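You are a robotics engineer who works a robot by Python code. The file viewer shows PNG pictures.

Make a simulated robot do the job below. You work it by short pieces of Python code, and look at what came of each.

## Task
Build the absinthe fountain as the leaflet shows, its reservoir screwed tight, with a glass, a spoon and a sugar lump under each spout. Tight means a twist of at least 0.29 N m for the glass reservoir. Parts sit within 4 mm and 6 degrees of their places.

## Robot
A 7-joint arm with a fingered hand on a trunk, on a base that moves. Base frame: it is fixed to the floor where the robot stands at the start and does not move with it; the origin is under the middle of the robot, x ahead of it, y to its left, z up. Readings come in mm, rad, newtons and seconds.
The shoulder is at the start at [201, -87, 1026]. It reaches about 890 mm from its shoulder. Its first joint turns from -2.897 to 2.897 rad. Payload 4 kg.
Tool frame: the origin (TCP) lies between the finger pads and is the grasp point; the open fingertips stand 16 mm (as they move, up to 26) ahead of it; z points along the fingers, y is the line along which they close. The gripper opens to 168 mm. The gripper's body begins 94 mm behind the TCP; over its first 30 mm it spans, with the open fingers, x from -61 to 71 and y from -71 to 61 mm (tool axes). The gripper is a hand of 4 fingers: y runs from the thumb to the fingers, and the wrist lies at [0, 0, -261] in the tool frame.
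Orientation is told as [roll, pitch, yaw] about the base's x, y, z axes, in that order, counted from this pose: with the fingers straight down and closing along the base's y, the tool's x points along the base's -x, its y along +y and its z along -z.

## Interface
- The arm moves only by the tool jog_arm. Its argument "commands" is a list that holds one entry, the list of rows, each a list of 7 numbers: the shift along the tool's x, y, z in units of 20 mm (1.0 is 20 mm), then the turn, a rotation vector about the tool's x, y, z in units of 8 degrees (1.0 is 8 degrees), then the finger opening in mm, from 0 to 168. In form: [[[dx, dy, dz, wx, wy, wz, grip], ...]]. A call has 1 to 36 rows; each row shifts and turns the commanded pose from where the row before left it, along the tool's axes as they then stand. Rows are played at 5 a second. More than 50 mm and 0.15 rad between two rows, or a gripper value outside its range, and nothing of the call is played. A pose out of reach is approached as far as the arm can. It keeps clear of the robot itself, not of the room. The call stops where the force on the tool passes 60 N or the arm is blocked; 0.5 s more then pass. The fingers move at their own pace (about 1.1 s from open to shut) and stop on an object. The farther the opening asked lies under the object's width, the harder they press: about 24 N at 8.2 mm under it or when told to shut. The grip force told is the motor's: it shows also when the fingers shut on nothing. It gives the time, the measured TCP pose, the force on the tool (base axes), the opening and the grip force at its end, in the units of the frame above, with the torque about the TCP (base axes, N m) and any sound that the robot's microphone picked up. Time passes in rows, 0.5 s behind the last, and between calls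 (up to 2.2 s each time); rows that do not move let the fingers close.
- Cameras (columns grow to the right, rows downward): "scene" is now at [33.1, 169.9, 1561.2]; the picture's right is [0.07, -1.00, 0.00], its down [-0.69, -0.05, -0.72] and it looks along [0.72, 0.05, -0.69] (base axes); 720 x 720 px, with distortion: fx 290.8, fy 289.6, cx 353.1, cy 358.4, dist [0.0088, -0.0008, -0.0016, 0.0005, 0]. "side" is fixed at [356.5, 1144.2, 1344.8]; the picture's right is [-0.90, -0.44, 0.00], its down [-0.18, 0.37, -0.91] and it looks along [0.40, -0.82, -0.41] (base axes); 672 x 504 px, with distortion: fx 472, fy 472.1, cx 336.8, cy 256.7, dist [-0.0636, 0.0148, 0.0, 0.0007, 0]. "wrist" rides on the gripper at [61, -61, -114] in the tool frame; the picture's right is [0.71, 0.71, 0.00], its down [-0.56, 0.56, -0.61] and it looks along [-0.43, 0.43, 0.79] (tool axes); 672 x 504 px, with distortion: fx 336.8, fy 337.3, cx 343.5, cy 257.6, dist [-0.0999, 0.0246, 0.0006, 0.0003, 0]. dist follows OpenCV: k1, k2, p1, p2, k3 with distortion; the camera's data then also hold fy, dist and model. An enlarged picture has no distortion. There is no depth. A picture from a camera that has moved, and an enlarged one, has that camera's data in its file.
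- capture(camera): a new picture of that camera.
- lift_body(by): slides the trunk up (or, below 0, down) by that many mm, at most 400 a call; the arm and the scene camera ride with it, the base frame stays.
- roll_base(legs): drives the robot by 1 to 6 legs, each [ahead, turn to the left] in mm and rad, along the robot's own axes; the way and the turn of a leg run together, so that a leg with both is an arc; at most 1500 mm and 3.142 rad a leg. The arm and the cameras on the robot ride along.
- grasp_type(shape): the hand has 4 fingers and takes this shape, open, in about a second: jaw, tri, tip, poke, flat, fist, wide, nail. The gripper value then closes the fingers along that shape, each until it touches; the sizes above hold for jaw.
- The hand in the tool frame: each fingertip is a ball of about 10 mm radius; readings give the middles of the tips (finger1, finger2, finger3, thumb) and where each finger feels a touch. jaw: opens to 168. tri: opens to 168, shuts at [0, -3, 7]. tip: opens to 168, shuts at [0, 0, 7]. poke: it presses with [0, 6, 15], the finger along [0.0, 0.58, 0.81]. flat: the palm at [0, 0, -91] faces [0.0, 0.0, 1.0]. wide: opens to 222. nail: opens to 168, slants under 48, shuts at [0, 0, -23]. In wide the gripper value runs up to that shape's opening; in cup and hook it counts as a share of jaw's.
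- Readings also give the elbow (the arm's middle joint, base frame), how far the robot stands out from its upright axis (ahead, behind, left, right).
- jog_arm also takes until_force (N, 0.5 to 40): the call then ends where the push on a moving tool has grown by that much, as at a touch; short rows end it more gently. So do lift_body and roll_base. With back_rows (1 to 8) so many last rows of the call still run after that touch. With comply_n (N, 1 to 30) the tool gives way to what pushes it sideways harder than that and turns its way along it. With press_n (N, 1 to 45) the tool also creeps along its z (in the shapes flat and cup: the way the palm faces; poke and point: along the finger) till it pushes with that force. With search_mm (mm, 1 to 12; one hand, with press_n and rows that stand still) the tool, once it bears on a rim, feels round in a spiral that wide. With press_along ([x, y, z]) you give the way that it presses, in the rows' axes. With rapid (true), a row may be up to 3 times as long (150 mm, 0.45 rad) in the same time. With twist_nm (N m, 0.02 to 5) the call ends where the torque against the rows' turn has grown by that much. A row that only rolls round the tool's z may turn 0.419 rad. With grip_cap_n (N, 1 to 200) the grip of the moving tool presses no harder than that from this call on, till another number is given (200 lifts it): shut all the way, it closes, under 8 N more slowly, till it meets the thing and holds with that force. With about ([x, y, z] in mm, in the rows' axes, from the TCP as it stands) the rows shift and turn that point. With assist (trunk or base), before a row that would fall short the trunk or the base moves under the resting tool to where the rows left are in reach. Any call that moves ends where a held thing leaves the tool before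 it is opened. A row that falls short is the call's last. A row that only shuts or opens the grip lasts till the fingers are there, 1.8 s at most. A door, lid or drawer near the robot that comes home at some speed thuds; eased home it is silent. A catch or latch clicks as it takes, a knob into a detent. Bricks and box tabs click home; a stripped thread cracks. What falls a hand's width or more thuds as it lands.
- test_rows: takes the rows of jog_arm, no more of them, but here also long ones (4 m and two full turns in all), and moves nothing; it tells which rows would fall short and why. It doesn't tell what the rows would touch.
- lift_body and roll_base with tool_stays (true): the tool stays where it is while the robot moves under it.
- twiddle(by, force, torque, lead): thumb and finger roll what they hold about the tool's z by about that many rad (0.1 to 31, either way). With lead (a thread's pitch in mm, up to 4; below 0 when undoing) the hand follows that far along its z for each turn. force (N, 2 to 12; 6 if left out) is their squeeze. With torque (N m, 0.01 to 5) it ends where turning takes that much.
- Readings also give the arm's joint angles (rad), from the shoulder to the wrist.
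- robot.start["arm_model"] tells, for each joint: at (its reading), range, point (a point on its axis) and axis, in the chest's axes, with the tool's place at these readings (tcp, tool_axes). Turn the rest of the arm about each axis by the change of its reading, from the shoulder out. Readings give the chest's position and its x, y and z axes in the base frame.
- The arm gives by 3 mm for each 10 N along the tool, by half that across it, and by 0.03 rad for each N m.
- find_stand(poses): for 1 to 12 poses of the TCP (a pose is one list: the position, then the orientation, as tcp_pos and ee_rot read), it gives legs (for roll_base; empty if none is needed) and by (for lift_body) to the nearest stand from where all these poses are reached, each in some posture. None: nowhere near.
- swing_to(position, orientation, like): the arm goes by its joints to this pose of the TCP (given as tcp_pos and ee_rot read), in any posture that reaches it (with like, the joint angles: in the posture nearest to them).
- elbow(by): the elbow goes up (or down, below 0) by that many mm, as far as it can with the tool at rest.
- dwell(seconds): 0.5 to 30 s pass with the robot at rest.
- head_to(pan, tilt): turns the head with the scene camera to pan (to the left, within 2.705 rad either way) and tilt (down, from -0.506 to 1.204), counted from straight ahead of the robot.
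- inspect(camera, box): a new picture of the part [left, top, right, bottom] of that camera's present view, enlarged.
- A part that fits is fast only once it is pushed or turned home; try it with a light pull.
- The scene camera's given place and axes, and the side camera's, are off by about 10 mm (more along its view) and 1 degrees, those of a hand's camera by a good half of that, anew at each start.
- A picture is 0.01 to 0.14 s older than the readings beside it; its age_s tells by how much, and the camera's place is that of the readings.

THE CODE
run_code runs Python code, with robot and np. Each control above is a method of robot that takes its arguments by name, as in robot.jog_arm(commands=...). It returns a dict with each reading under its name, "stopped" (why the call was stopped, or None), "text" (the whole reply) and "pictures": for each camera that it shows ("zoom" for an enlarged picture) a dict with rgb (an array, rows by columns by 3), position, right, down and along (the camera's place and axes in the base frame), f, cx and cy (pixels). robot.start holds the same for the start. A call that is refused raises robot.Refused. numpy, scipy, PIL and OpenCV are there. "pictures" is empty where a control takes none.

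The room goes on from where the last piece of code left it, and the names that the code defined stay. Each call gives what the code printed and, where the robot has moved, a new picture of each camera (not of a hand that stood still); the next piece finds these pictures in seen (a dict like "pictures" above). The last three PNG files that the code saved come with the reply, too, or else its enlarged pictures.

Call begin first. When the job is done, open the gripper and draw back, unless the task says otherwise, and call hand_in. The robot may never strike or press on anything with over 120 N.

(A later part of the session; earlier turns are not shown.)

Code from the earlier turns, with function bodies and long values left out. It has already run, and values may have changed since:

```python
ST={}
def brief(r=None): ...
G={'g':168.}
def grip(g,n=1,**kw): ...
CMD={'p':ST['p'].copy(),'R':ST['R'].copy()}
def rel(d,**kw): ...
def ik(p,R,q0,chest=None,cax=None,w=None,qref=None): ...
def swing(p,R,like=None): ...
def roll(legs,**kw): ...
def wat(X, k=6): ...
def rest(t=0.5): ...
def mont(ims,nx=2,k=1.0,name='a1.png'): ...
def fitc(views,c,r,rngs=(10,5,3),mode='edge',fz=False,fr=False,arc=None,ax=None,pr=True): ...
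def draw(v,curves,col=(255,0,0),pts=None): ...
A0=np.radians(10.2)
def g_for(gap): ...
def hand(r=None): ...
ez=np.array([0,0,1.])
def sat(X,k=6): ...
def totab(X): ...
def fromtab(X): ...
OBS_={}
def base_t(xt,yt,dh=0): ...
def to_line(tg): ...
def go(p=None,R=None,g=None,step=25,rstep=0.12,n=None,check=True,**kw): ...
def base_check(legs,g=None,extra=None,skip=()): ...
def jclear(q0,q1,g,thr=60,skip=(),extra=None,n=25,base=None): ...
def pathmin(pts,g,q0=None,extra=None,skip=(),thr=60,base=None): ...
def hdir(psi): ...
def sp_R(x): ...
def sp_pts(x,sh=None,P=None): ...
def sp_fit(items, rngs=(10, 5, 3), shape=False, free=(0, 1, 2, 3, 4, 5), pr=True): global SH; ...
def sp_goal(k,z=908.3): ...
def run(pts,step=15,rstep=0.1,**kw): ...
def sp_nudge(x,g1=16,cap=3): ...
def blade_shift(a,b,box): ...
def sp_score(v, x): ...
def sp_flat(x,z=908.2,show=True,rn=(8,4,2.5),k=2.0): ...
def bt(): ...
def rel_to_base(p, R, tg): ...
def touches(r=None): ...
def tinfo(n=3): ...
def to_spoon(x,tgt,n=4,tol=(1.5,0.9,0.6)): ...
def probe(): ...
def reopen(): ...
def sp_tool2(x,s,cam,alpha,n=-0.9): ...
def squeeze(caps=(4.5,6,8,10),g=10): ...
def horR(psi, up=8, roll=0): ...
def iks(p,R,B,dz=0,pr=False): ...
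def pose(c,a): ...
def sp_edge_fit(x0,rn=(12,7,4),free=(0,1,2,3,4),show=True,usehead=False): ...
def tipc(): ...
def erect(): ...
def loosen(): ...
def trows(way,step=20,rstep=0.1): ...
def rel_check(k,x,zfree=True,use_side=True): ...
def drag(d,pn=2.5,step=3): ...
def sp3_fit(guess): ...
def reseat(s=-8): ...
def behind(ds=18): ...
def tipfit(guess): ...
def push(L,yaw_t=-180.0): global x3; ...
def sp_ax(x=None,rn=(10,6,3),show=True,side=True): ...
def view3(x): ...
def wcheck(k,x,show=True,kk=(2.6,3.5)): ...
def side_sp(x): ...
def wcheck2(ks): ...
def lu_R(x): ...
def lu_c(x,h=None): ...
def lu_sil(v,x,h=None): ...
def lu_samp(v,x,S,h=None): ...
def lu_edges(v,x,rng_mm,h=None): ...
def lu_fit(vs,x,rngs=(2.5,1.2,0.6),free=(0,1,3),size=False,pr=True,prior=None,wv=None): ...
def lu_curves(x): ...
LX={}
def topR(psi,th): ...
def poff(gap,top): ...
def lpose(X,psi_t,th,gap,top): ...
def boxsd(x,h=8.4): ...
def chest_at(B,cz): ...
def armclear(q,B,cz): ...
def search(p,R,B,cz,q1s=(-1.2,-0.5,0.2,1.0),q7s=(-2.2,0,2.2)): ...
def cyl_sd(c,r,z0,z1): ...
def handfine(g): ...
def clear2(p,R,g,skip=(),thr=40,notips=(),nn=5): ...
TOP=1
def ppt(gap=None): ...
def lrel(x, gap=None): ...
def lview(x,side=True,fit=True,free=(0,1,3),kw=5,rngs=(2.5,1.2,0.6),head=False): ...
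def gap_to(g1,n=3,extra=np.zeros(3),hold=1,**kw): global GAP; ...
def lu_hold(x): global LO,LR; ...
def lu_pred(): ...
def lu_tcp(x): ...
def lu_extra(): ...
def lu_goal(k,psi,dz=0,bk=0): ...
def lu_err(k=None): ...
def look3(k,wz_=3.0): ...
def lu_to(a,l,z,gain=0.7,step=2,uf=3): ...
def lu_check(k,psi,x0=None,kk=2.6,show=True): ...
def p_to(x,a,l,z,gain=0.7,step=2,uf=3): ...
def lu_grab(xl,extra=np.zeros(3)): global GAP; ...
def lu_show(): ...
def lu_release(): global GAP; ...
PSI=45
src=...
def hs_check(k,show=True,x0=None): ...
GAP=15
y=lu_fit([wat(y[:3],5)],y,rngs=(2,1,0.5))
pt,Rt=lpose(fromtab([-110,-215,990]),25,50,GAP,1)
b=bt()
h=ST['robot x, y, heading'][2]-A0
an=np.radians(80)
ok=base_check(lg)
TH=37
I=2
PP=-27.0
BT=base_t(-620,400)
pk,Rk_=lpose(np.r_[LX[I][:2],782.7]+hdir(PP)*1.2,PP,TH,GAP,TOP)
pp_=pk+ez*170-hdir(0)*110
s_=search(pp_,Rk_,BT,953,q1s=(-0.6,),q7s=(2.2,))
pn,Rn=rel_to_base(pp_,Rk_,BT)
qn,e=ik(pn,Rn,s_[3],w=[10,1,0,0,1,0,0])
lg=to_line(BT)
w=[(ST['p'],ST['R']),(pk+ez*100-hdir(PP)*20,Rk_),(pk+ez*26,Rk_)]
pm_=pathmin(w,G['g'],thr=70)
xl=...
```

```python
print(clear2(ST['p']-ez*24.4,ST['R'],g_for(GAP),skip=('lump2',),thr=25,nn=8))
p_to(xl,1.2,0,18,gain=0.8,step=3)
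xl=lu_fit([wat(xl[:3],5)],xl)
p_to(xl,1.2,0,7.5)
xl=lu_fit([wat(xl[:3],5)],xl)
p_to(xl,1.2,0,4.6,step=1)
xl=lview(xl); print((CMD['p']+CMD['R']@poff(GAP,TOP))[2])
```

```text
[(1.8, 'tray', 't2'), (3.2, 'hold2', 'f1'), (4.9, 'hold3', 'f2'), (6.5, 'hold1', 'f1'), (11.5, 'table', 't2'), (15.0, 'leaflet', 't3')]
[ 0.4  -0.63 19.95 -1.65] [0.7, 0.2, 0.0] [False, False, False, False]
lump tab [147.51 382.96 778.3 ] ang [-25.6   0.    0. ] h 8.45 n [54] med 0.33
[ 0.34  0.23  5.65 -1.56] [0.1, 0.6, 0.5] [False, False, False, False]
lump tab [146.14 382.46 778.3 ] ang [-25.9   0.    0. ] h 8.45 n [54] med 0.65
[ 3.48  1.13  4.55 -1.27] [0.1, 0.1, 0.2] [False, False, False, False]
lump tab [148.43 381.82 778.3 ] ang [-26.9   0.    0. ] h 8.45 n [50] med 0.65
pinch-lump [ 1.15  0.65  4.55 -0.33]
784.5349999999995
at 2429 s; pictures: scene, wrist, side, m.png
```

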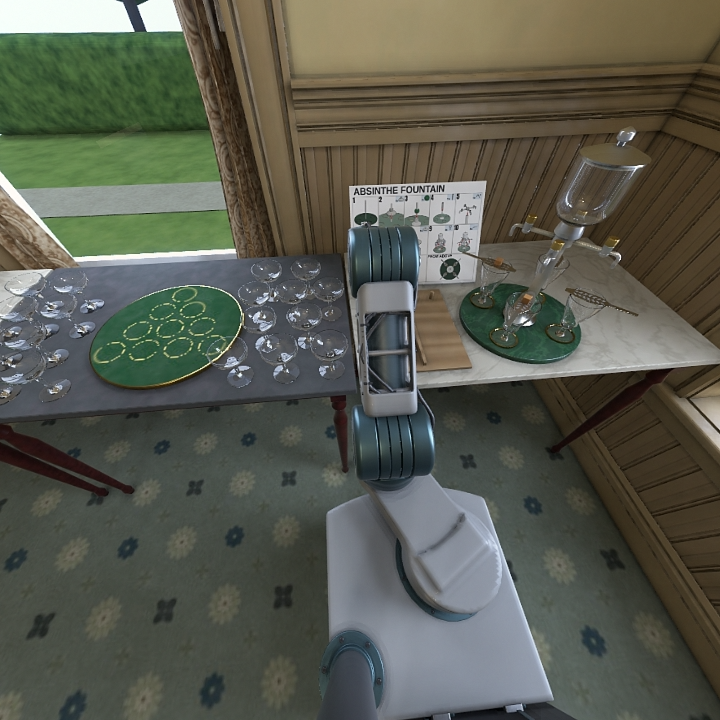

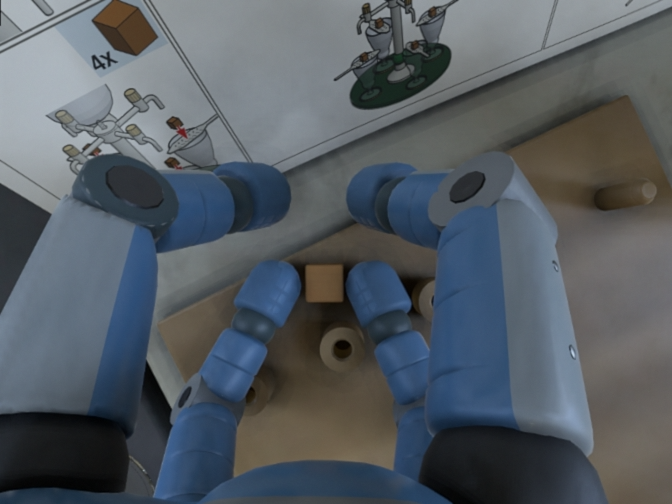

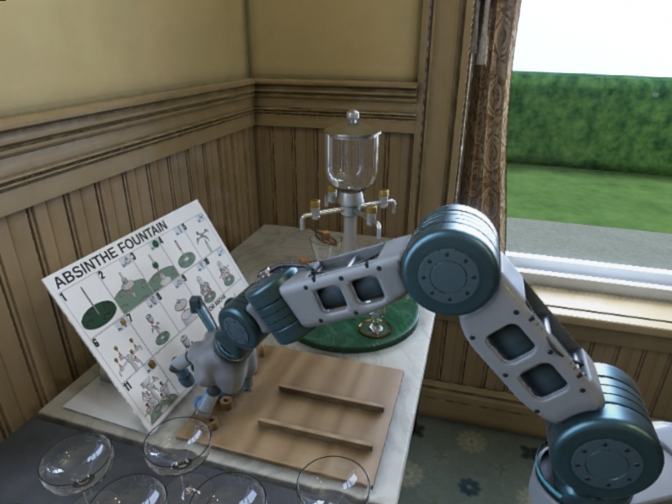

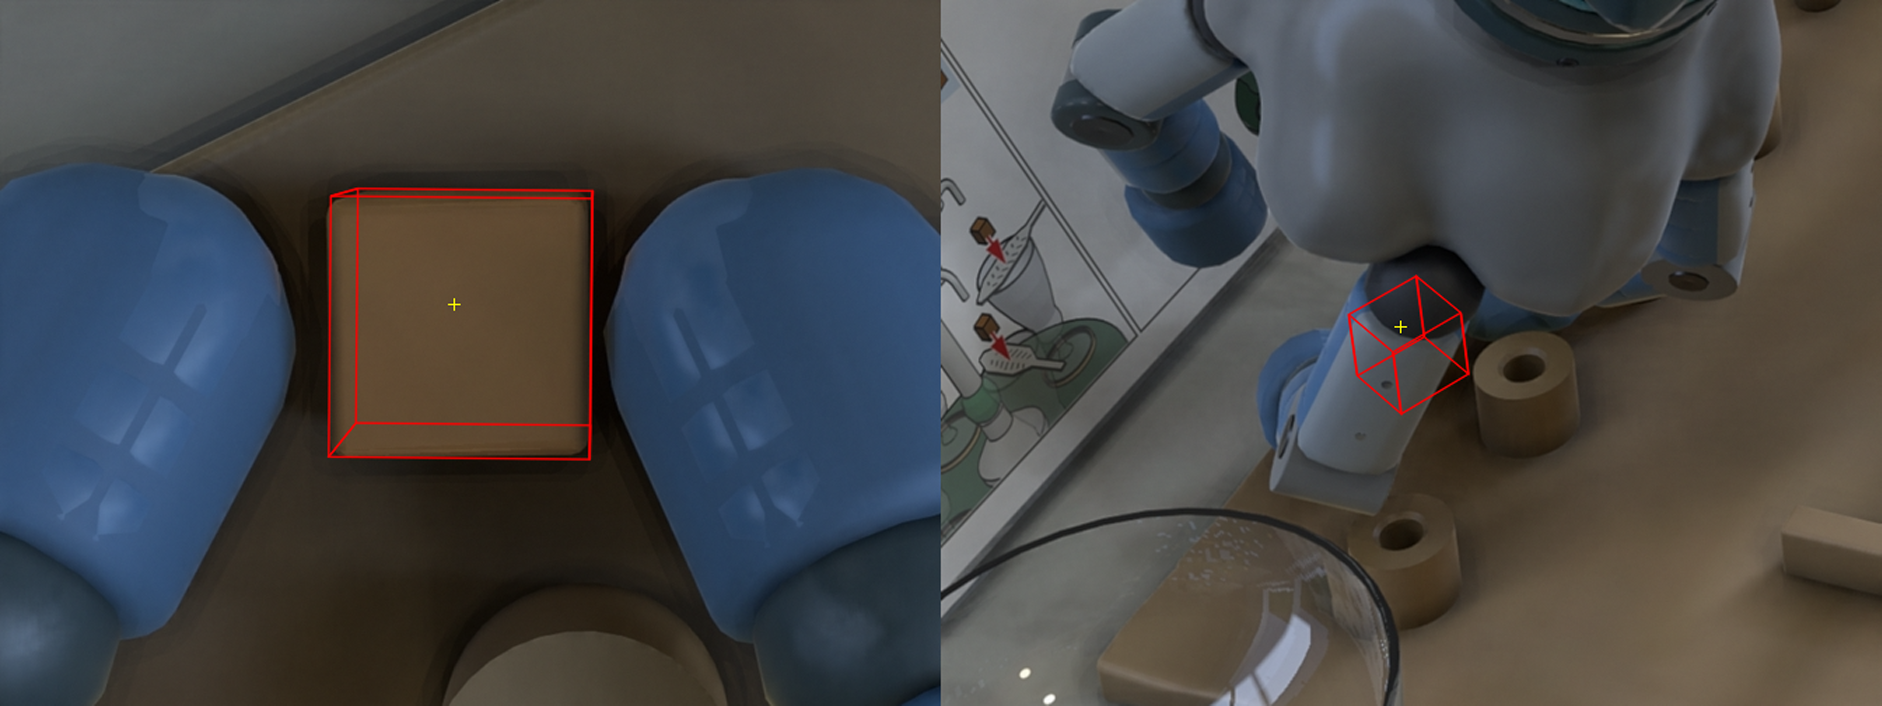

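```python
y=lu_grab(xl,extra=-hdir(PP+90)*0.4); print(lrel(y),ST['force'])
rel(ez*12,step=3,check=False); rel(ez*30-hdir(PP)*10,step=5,check=False); rest(0.6); hand()
x2=lu_show()
```

```text
w 31.1 gf 3.4 tips [[21.0, 0.3, 5.2], [-0.6, 24.0, 3.8], [-21.1, 0.0, 6.0], [0.0, -20.6, 5.1]] touch ['touch: [-, [-5.2, 17.3, 6.2], [-17.4, 6.5, 5.9], -]']
Traceback (most recent call last):
  File "code358", line 1, in <module>
    y=lu_grab(xl,extra=-hdir(PP+90)*0.4); print(lrel(y),ST['force'])
  File "code330", line 4, in lu_grab
    xl=lu_fit([wat(xl[:3],5)],xl); print('at touch',lrel(xl))
  File "code312", line 39, in lu_fit
    s=least_squares(f,y0,x_scale=np.r_[np.array([1,1,1,.1,.1,.1])[free],[1] if size else []]); x[free]=s.x[:len(free)]
  File "code312", line 37, in f
    return np.concatenate(out)
           ~~~~~~~~~~~~~~^^^^^
ValueError: need at least one array to concatenate
at 2432 s; pictures: scene, wrist, side, 3230_zoom.png
```

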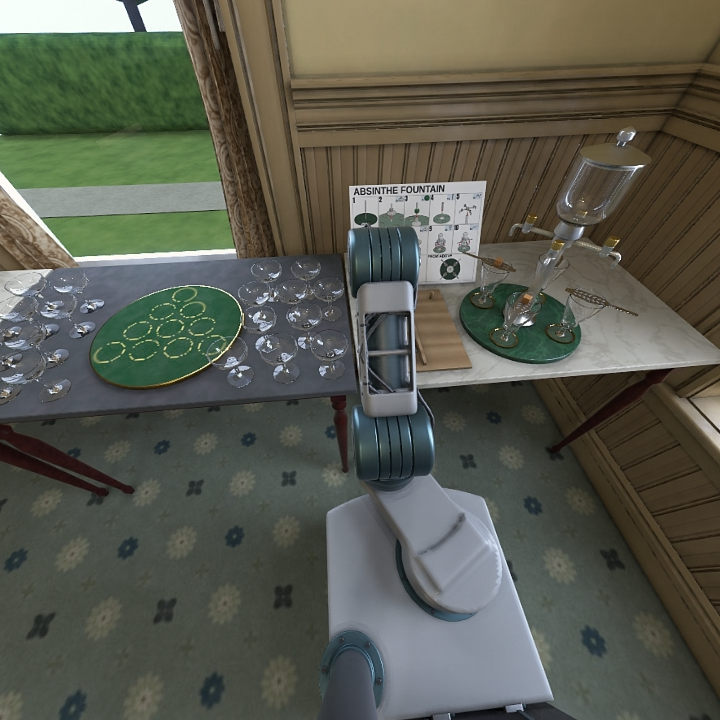

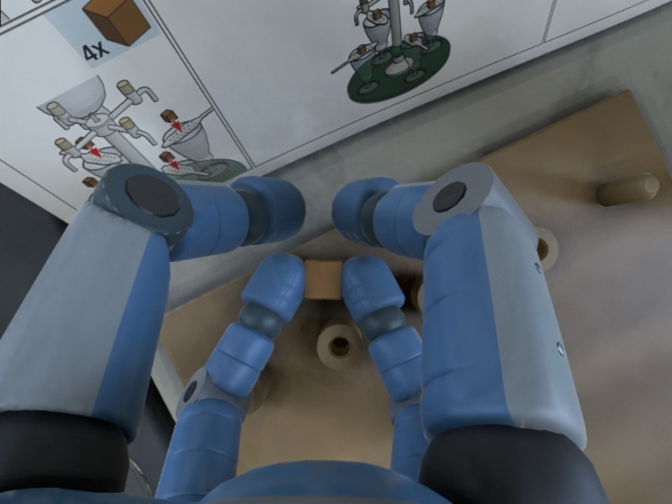

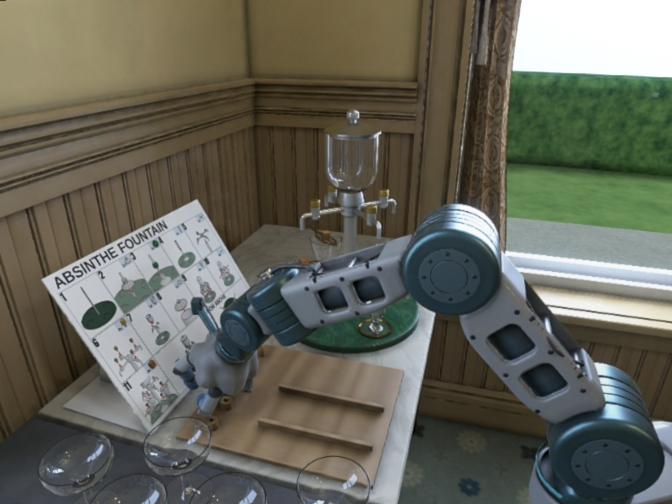

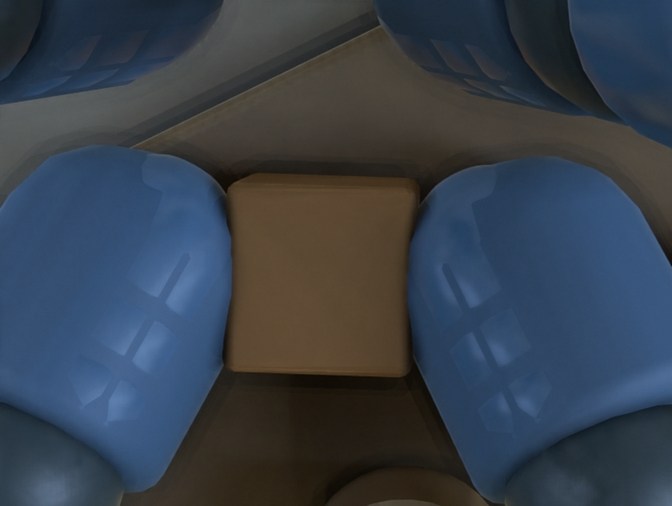

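```python
src=src.replace("c[max(j-12,0)]>55","c[max(j-12,0)]>42").replace("g[j]>0.35","g[j]>0.25"); exec(src)
GAP=15
v=wat(xl[:3],5); x=xl.copy(); x[:3]+=hdir(PP)*-1.5
try: xl=lu_fit([v],x,rngs=(2,1.2,0.6))
except Exception as e: print('fail',e)
print('at touch',lrel(xl)); 
grip(g_for(14)-4,4,grip_cap_n=4); hand()
v=wat(xl[:3],5); y=xl.copy(); y[2]+=0.7
try: y=lu_fit([v],y,rngs=(2,1,0.5))
except Exception as e: print('fail',e)
lu_hold(y); print(lrel(y)); i1=draw(v,lu_curves(y))
rel(ez*12,step=3,check=False); rel(ez*30-hdir(PP)*10,step=5,check=False); rest(0.6); hand()
x=lu_pred(); v=wat(x[:3],5); mont([i1,draw(v,lu_curves(x))],2,1.3,'m.png')
```

```text
fail need at least one array to concatenate
at touch [ 0.45  1.18  5.26 -0.33]
w 31.5 gf 4.0 tips [[20.8, 0.4, 3.8], [-0.7, 24.3, 5.8], [-21.1, 0.0, 6.0], [0.0, -20.6, 5.1]] touch ['touch: [-, [-5.7, 17.9, 5.8], [-17.3, 6.3, 6.0], -]']
lump tab [147.58 382.07 779.  ] ang [-28.9   0.    0. ] h 8.45 n [21] med 0.35
[1.35 1.26 4.56 1.7 ]
w 31.5 gf 3.9 tips [[20.8, 0.4, 3.8], [-0.7, 24.3, 5.8], [-21.1, 0.0, 6.0], [0.0, -20.6, 5.1]] touch ['touch: [-, [-4.5, 17.7, 6.1], [-17.0, 5.9, 6.2], -]']
at 2442 s; pictures: scene, wrist, side, m.png
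```

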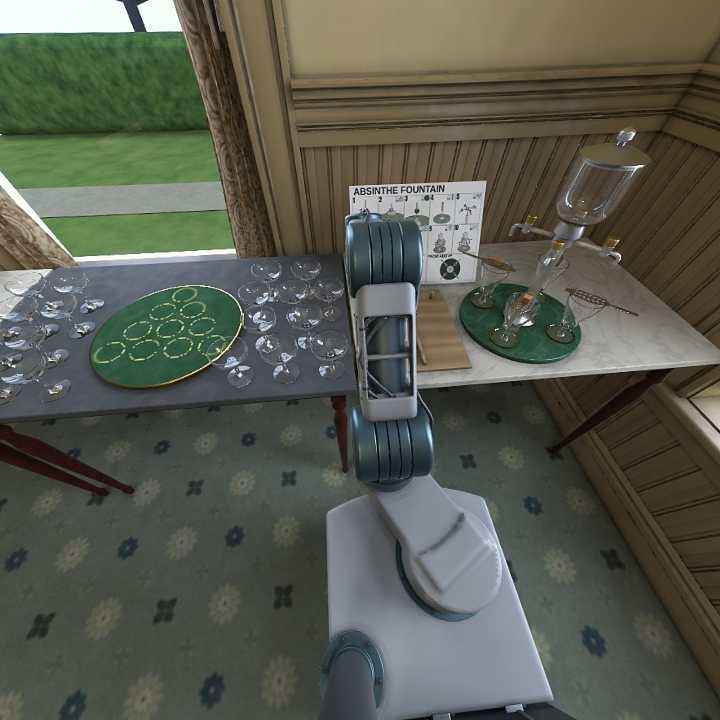

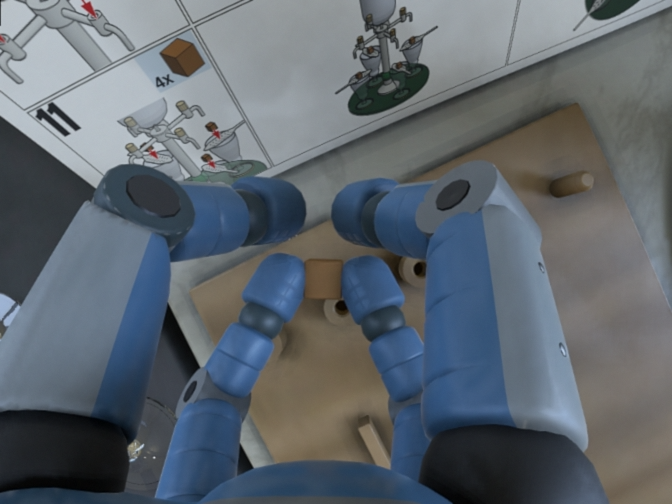

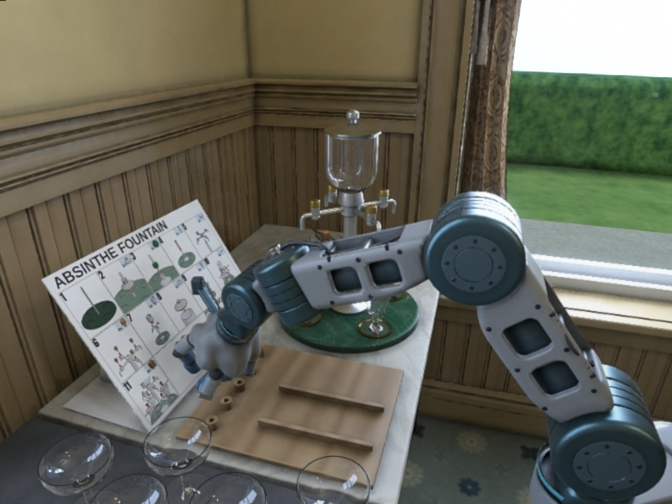

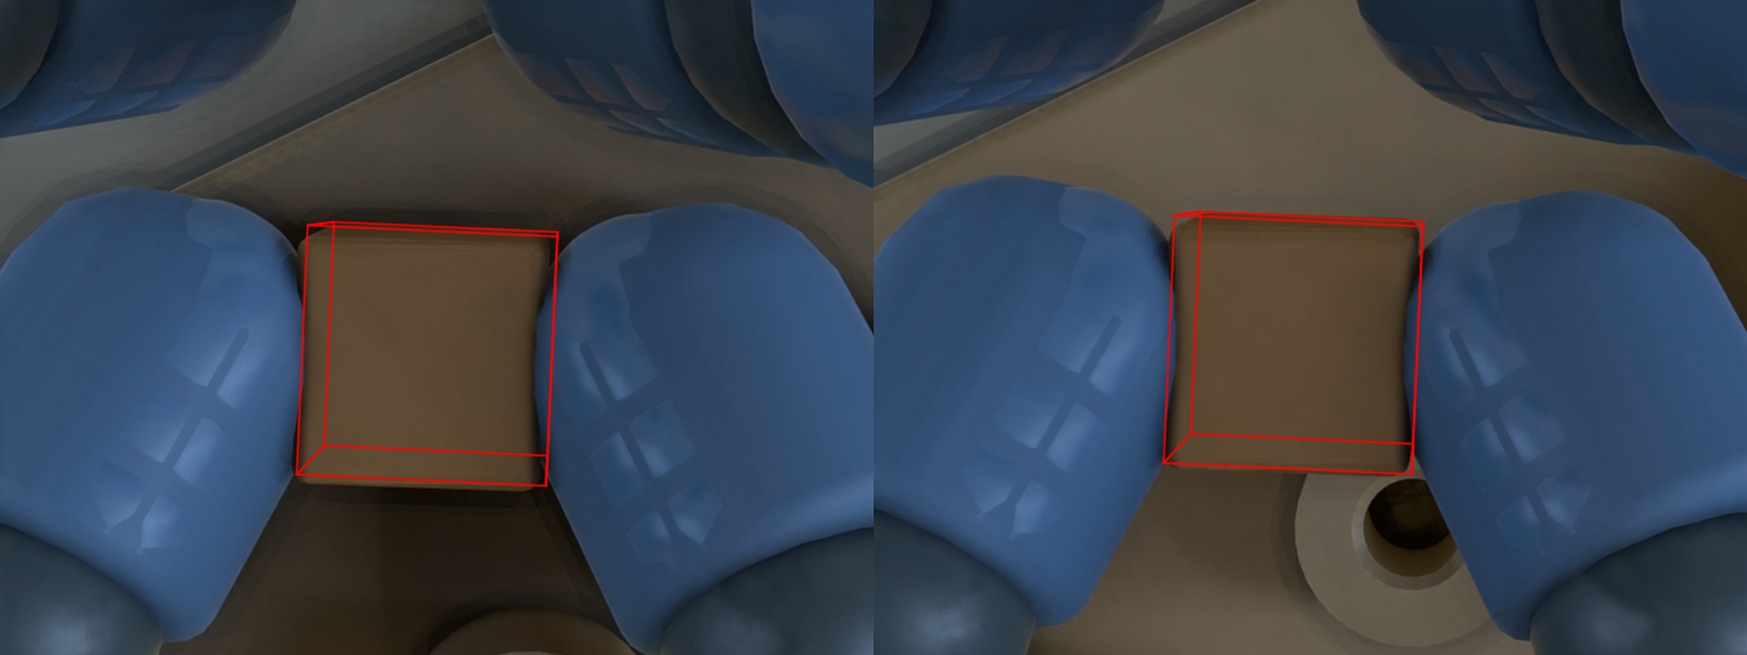

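```python
x=lu_pred(); x[:3]-=hdir(PP)*0.3; x[3]+=np.radians(0.5); lu_hold(x); OBS_.pop('lump2')
K=0; PSI=45
w=[(ST['p'],ST['R']),(ST['p']+ez*100-hdir(0)*50-hdir(90)*15,ST['R']),(fromtab([-40,320,990]),ST['R'])]
print(pathmin(w,28,extra=lu_extra(),thr=60)); run(w[1:],step=16)
lg=[[-370,0]]
if base_check(lg,extra=lu_extra()): roll(lg)
BT=base_t(-730,-70); cz=ST['chest position'][2]
gp=lu_goal(K,38,0,0); gp[:3]=fromtab([-195,-180,985]); pp_,Rp_=lu_tcp(gp)
s_=search(pp_,Rp_,BT,cz,q1s=(0.7,),q7s=(2.2,)); print(s_)
for bk,dz in ((70,18),(0,3)):
    p_,R_=lu_tcp(lu_goal(K,PSI,dz,bk)); print(bk,search(p_,R_,BT,cz,q1s=(0.5,),q7s=(2.2,)),clear2(p_,R_,29,thr=40,nn=8))
pn,Rn=rel_to_base(pp_,Rp_,BT); print(totab(pn))
qn,e=ik(pn,Rn,s_[3],w=[10,1,0,0,1,0,0]); print(qn,e,ST['joint angles'])
jclear(ST['joint angles'],qn,28,thr=200,extra=lu_extra()); trows([(ST['p'],ST['R']),(pn,Rn)])
```

```text
([(24.7, 'hold2', 'held'), (36.5, 'hold1', 't1'), (39.9, 'hold3', 'f2'), (40.8, 'tray', 'held'), (48.0, 'leaflet', 't3'), (49.6, 'coupes', 'palm'), (50.5, 'table', 'held')], np.float64(0.0), array([-0.5 ,  0.8 , -0.26,  2.01,  0.14,  0.75,  2.39]))
base ymin 132 xmin -1256 leg 173 [] end [-992.88  405.46] -0.01
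base [-289.7, 462.6, 0.175]
(93, 0.33, (155, 'wallR:j5'), [0.71, -0.07, -0.14, 1.87, -1.14, 0.87, 2.1])
70 (110, 0.53, (193, 'wallR:j5'), [0.51, -0.03, 0.03, 1.87, -0.94, 0.78, 1.89]) [(21.5, 'S0', 't1'), (33.7, 'G0', 't1'), (36.0, 'taps', 'f0'), (38.6, 'spider', 'f0')]
0 (110, 0.7, (198, 'spider:j5'), [0.5, -0.25, 0.16, 1.76, -0.76, 0.71, 1.94]) [(4.9, 'S0', 't2'), (6.7, 'G0', 't2'), (15.8, 'taps', 'k0'), (17.4, 'spider', 'k0'), (18.4, 'res', 'cam'), (19.6, 'kk3', 'cam')]
[-454.11  294.23 1005.3 ]
[ 0.71 -0.06 -0.13  1.87 -1.14  0.87  2.1 ] 9.791013193159112e-06 [-0.489, 0.773, -0.26, 2.019, 0.145, 0.742, 2.396]
jclear []
12
every row is in reach
fingertips at the last pose, as now bent (base frame): [[284.0, 457.0, 1011.0], [270.0, 437.0, 991.0], [246.0, 459.0, 991.0], [261.0, 477.0, 1010.0]]
at 2452 s; pictures: scene, wrist, side
```

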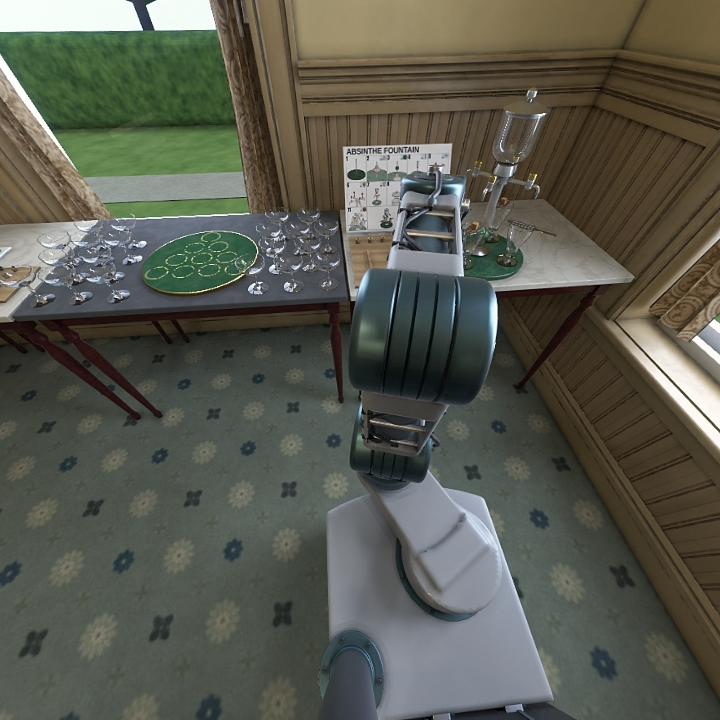

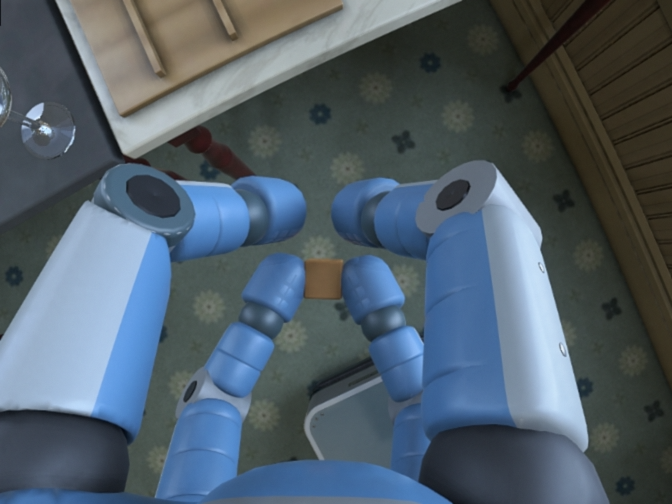

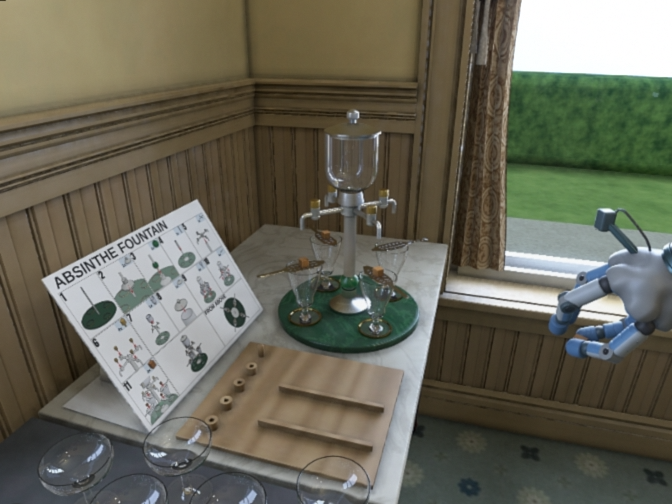

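```python
go(pn,Rn,step=10,rstep=0.06); rest(0.5); brief()
if abs(ST['joint angles'][4])>1.25 or ST['joint angles'][0]<0.3:
    swing(pn,Rn,like=qn); brief()
hand()
b=bt(); h=ST['robot x, y, heading'][2]-A0; an=np.radians(80)
lg=[[0,an-h],[-(b[1]+70)/np.sin(an),0],[0,-an]]
ok=base_check(lg,extra=lu_extra()); print(ok)
if ok:
    roll(lg); print(bt(),ST['robot x, y, heading'][2]-A0); hand()
    lg=to_line(BT)
    if base_check(lg,extra=lu_extra()): roll(lg)
    print(bt(),totab(ST['p'])); hand()
    x2=lu_show()
```

```text
t 2459.6 tcp [ 264.1  457.8 1005.7] rot [-0.483, 0.445, 3.119] F [-0.3  0.5  0.5] M [-0.04, -0.02, 0.0] w 31.5 gf 4.2 q [0.35, 0.56, -0.08, 1.82, -1.37, 0.91, 2.06] 
t 2461.3 tcp [ 263.2  456.7 1005.6] rot [-0.483, 0.445, 3.119] F [ 0.3 -0.4 -0.2] M [-0.01, 0.0, 0.01] w 31.5 gf 3.9 q [0.69, -0.02, -0.14, 1.87, -1.16, 0.88, 2.09] 
w 31.5 gf 3.9 tips [[20.8, 0.4, 3.8], [-0.7, 24.3, 5.8], [-21.1, 0.0, 6.0], [0.0, -20.6, 5.1]] touch ['touch: [-, [-4.5, 18.6, 6.4], [-16.5, 5.7, 6.1], -]']
base ymin -443 xmin -1451 leg 437 [] end [-1078.79   -70.  ] 0.0
True
base [-290.2, -7.1, 0.207]
[-1080.07   -64.35     0.  ] 0.028976416296578378
w 31.4 gf 3.9 tips [[20.8, 0.4, 3.8], [-0.7, 24.3, 5.8], [-21.1, 0.0, 6.0], [0.0, -20.6, 5.1]] touch ['touch: [-, [-4.4, 17.4, 5.6], [-17.5, 6.1, 5.8], -]']
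base ymin -345 xmin -1348 leg 292 [(77.2, 'S0', 'held')] end [-730.  -70.] 0.0
base [63.0, 50.0, 0.178]
[-722.34  -70.7     0.  ] [-179.2  -171.48 1005.1 ]
w 31.4 gf 3.9 tips [[20.8, 0.4, 3.8], [-0.7, 24.3, 5.8], [-21.1, 0.0, 6.0], [0.0, -20.6, 5.1]] touch ['touch: [-, [-5.0, 17.7, 5.8], [-17.3, 5.5, 5.4], -]']
moved [-1072.52   964.91     0.  ] [-0.1  0.   0. ]
at 2487 s; pictures: scene, wrist, side, m.png
```

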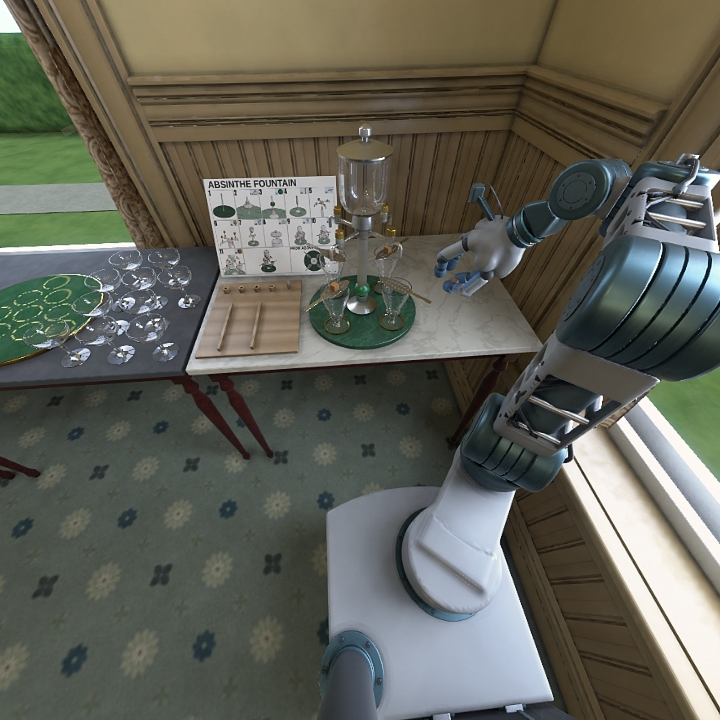

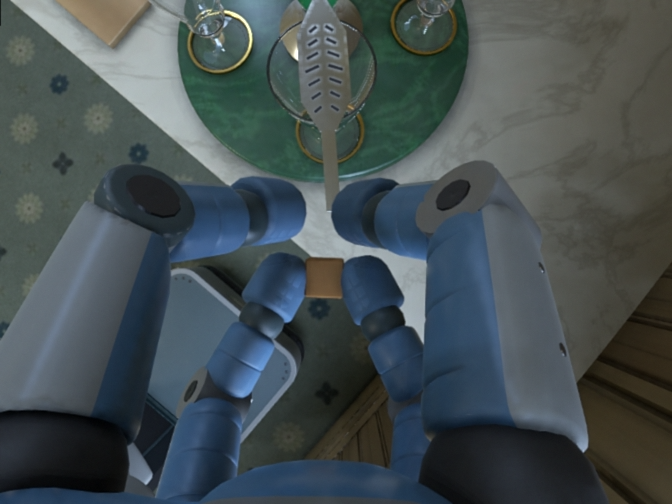

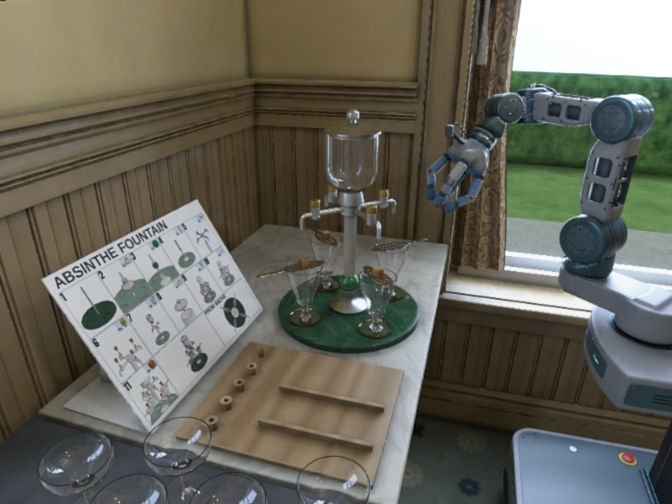

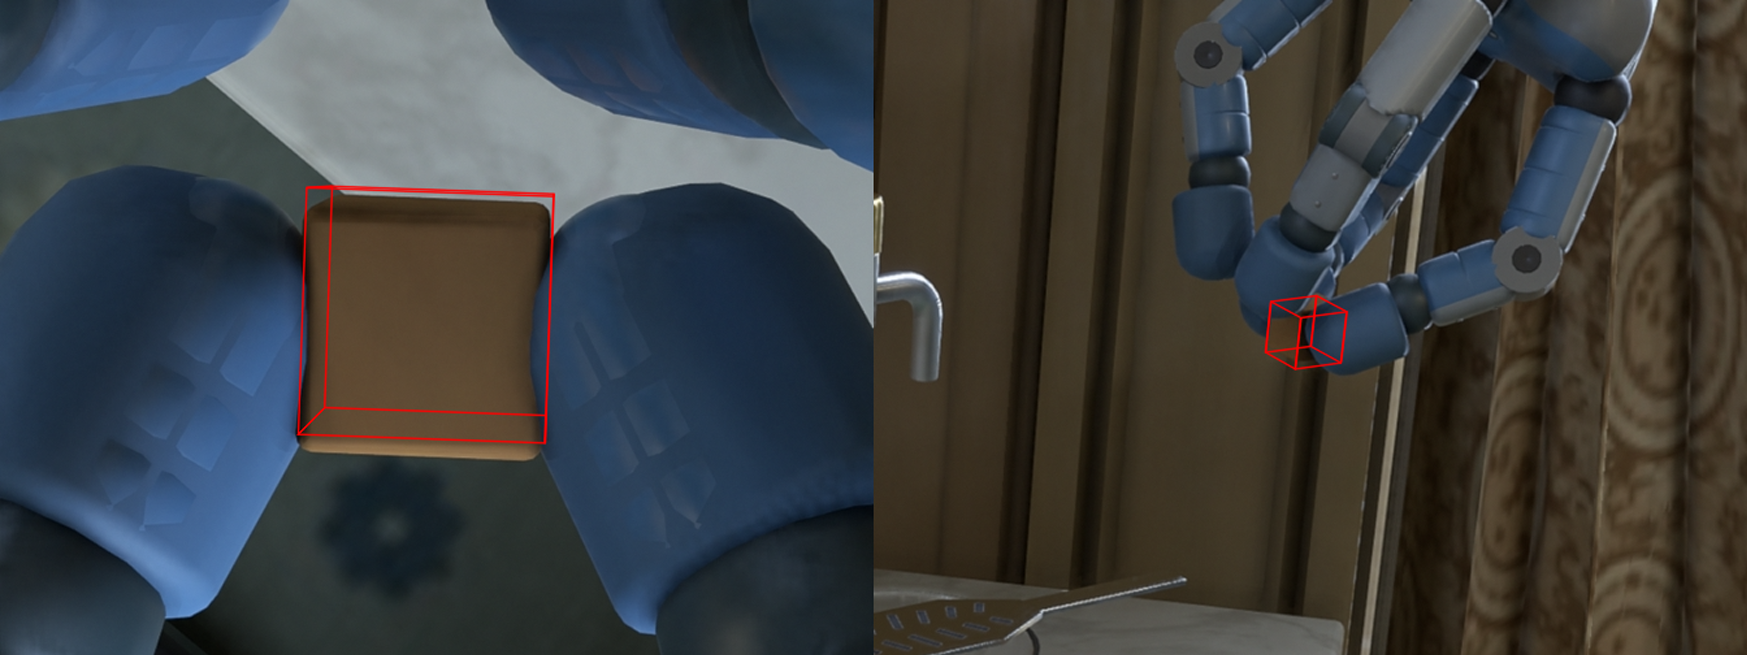

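```python
x=lu_pred(); x[:3]-=hdir(38)*0.6; lu_hold(x)
p2,R2=lu_tcp(lu_goal(K,PSI,22,75)); p3,R3=lu_tcp(lu_goal(K,PSI,8,50)); p4,R4=lu_tcp(lu_goal(K,PSI,3,0))
w=[(ST['p'],ST['R']),(p2,R2),(p3,R3)]
print(pathmin(w,29,extra=lu_extra(),thr=60)); trows(w+[(p4,R4)])
run(w[1:],step=9,rstep=0.05); rest(0.6); brief(); hand(); print(lu_err())
x=lu_pred(); Gk=sp_goal(K)
v=wat(Gk[:3]-hdir(PSI)*15,2.1); vs=sat(Gk[:3]+ez*30-hdir(PSI)*20,6)
xs=sp_fit([([v],np.r_[Gk[:2],908.2,Gk[3:]])],(14,7,3),free=(0,1,3),pr=False)[0]; print('spoon',(sp_R(Gk).T@(xs[:3]-Gk[:3])).round(1),np.degrees(xs[3]-Gk[3]))
rm=fitc([v],np.r_[Gk[:2],906.3],38.8,rngs=(14,8,3),mode='dark',fz=True,fr=True,pr=False); print('rim',(sp_R(Gk).T@(rm[:3]-Gk[:3])).round(1))
hs_check(0,show=False)
mont([draw(v,lu_curves(x)+[sp_pts(Gk)]),draw(vs,lu_curves(x)+[sp_pts(Gk)])],2,1.4,'m.png')
```

```text
([(7.0, 'S0', 'held'), (9.8, 'G0', 'held'), (24.9, 'taps', 'f0'), (27.9, 'spider', 'f0'), (47.3, 'kk3', 'cam')], np.float64(0.0), array([ 0.49, -0.06,  0.05,  1.89, -0.88,  0.75,  1.88]))
10
every row is in reach
fingertips at the last pose, as now bent (base frame): [[720.0, 167.0, 945.0], [708.0, 145.0, 925.0], [682.0, 164.0, 925.0], [695.0, 184.0, 944.0]]
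t 2493.7 tcp [671.3 122.4 946.1] rot [-0.484, 0.446, -3.047] F [ 0.1  0.6 -0.7] M [0.02, 0.01, 0.04] w 31.4 gf 3.7 q [0.49, -0.05, 0.04, 1.9, -0.87, 0.74, 1.87] 
w 31.4 gf 3.7 tips [[20.8, 0.4, 3.8], [-0.7, 24.3, 5.8], [-21.1, 0.0, 6.0], [0.0, -20.6, 5.1]] touch ['touch: [-, [-5.3, 18.8, 6.2], [-16.7, 6.0, 6.3], -]']
[-50.6   0.9   9.2  -0.2   0.1  -0.1]
spoon [-0.5  1.  -0.1] -0.664815568830211
rim [ 2.  -0.8 -2. ]
0 head spoon [-2.6  2.  -0.1] yaw -1.6 | rim [-1.   0.8  0. ] | ring [-1.6  2.   0. ]
0 side spoon [-0.6  0.9 -0.1] yaw -0.5 | rim [ 0.4 -0.8  0. ] | ring [1.8 1.4 0. ]
0 both spoon [-1.4  0.   0.5] yaw -0.7 | rim [-0.  -0.6  0.5] | ring [-1.4  1.5  0.4]
at 2496 s; pictures: scene, wrist, side, m.png
```

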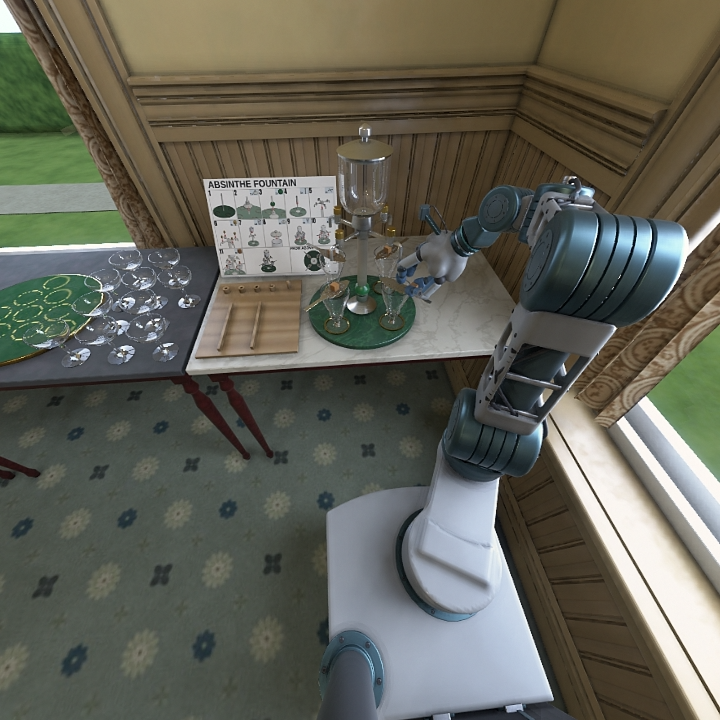

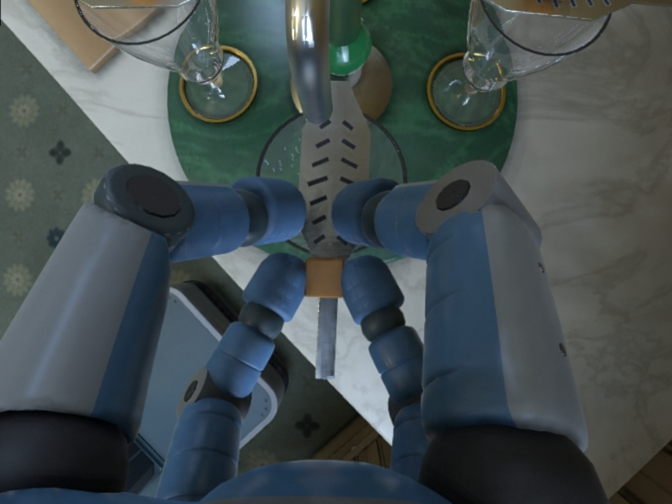

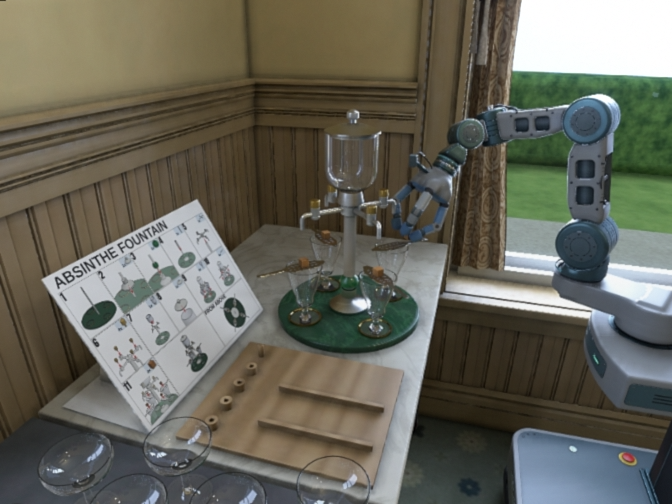

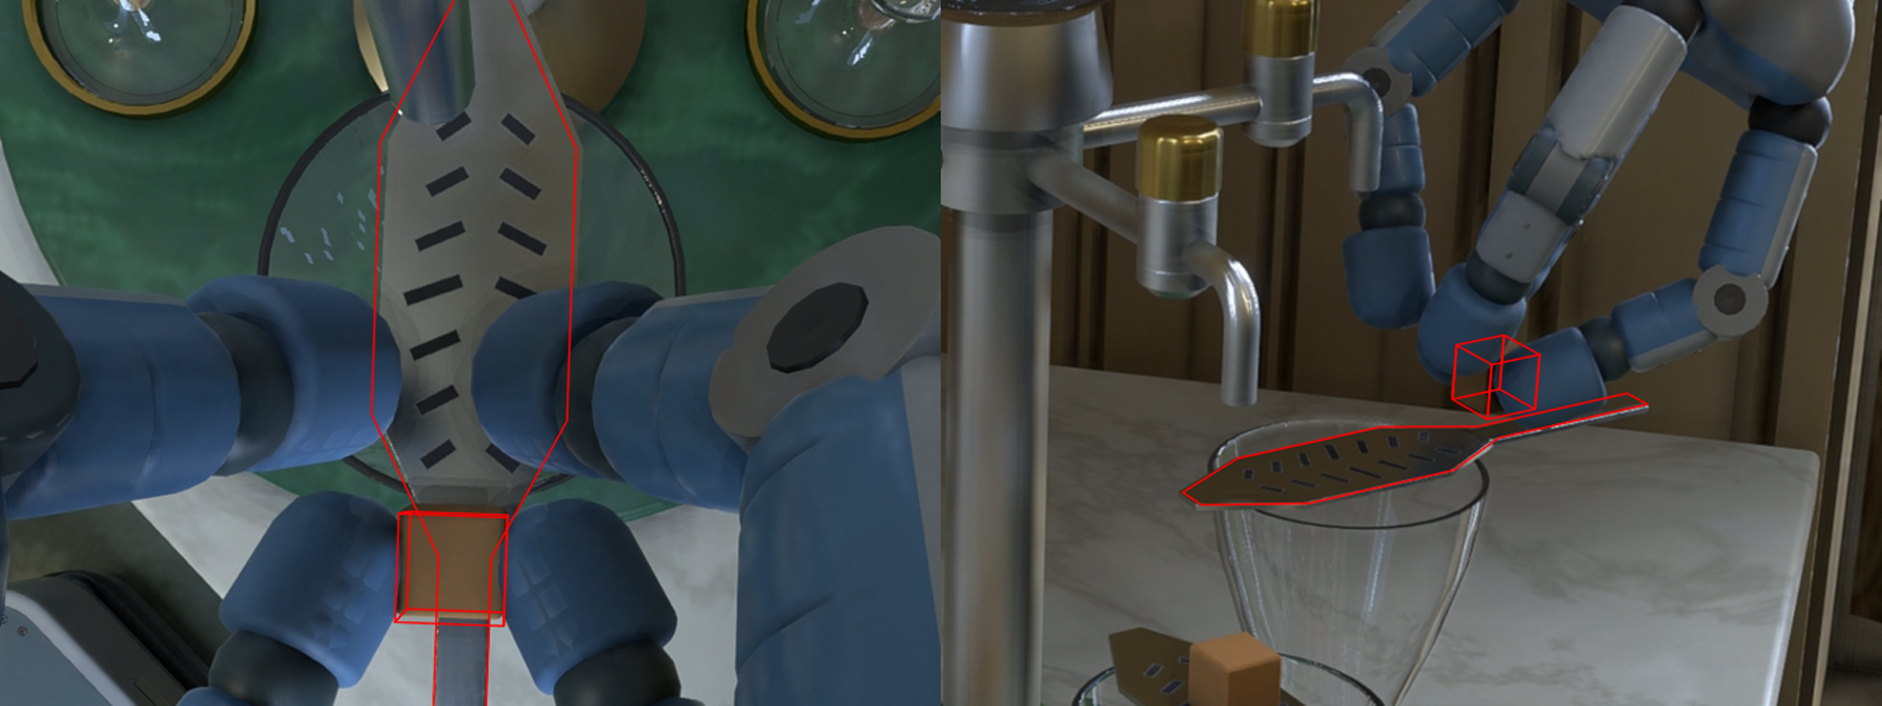

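```python
print(K, PSI, lu_err(), G)
```

```text
0 45 [-50.6   0.9   9.2  -0.2   0.1  -0.1] {'g': 23.58620484583751}
at 2496 s; pictures: none, as the robot has not moved
```

```python
r=lu_to(-20,0,7,step=4)
print(r.get('stopped'))
r=lu_to(-0.5,-0.5,4,step=3)
print(r.get('stopped'))
v,vs,vh=look3(K)
```

```text
[-19.9  -0.1   5.   -0.2   0.1  -0.1] F [ 0.  -0.5 -0.9] [False, True, True, False]
None
[-0.8  0.3  4.3 -0.2  0.1 -0.1] F [ 0.2  0.3 -0.9] [False, True, True, False]
None
at 2504 s; pictures: scene, wrist, side, m.png
```

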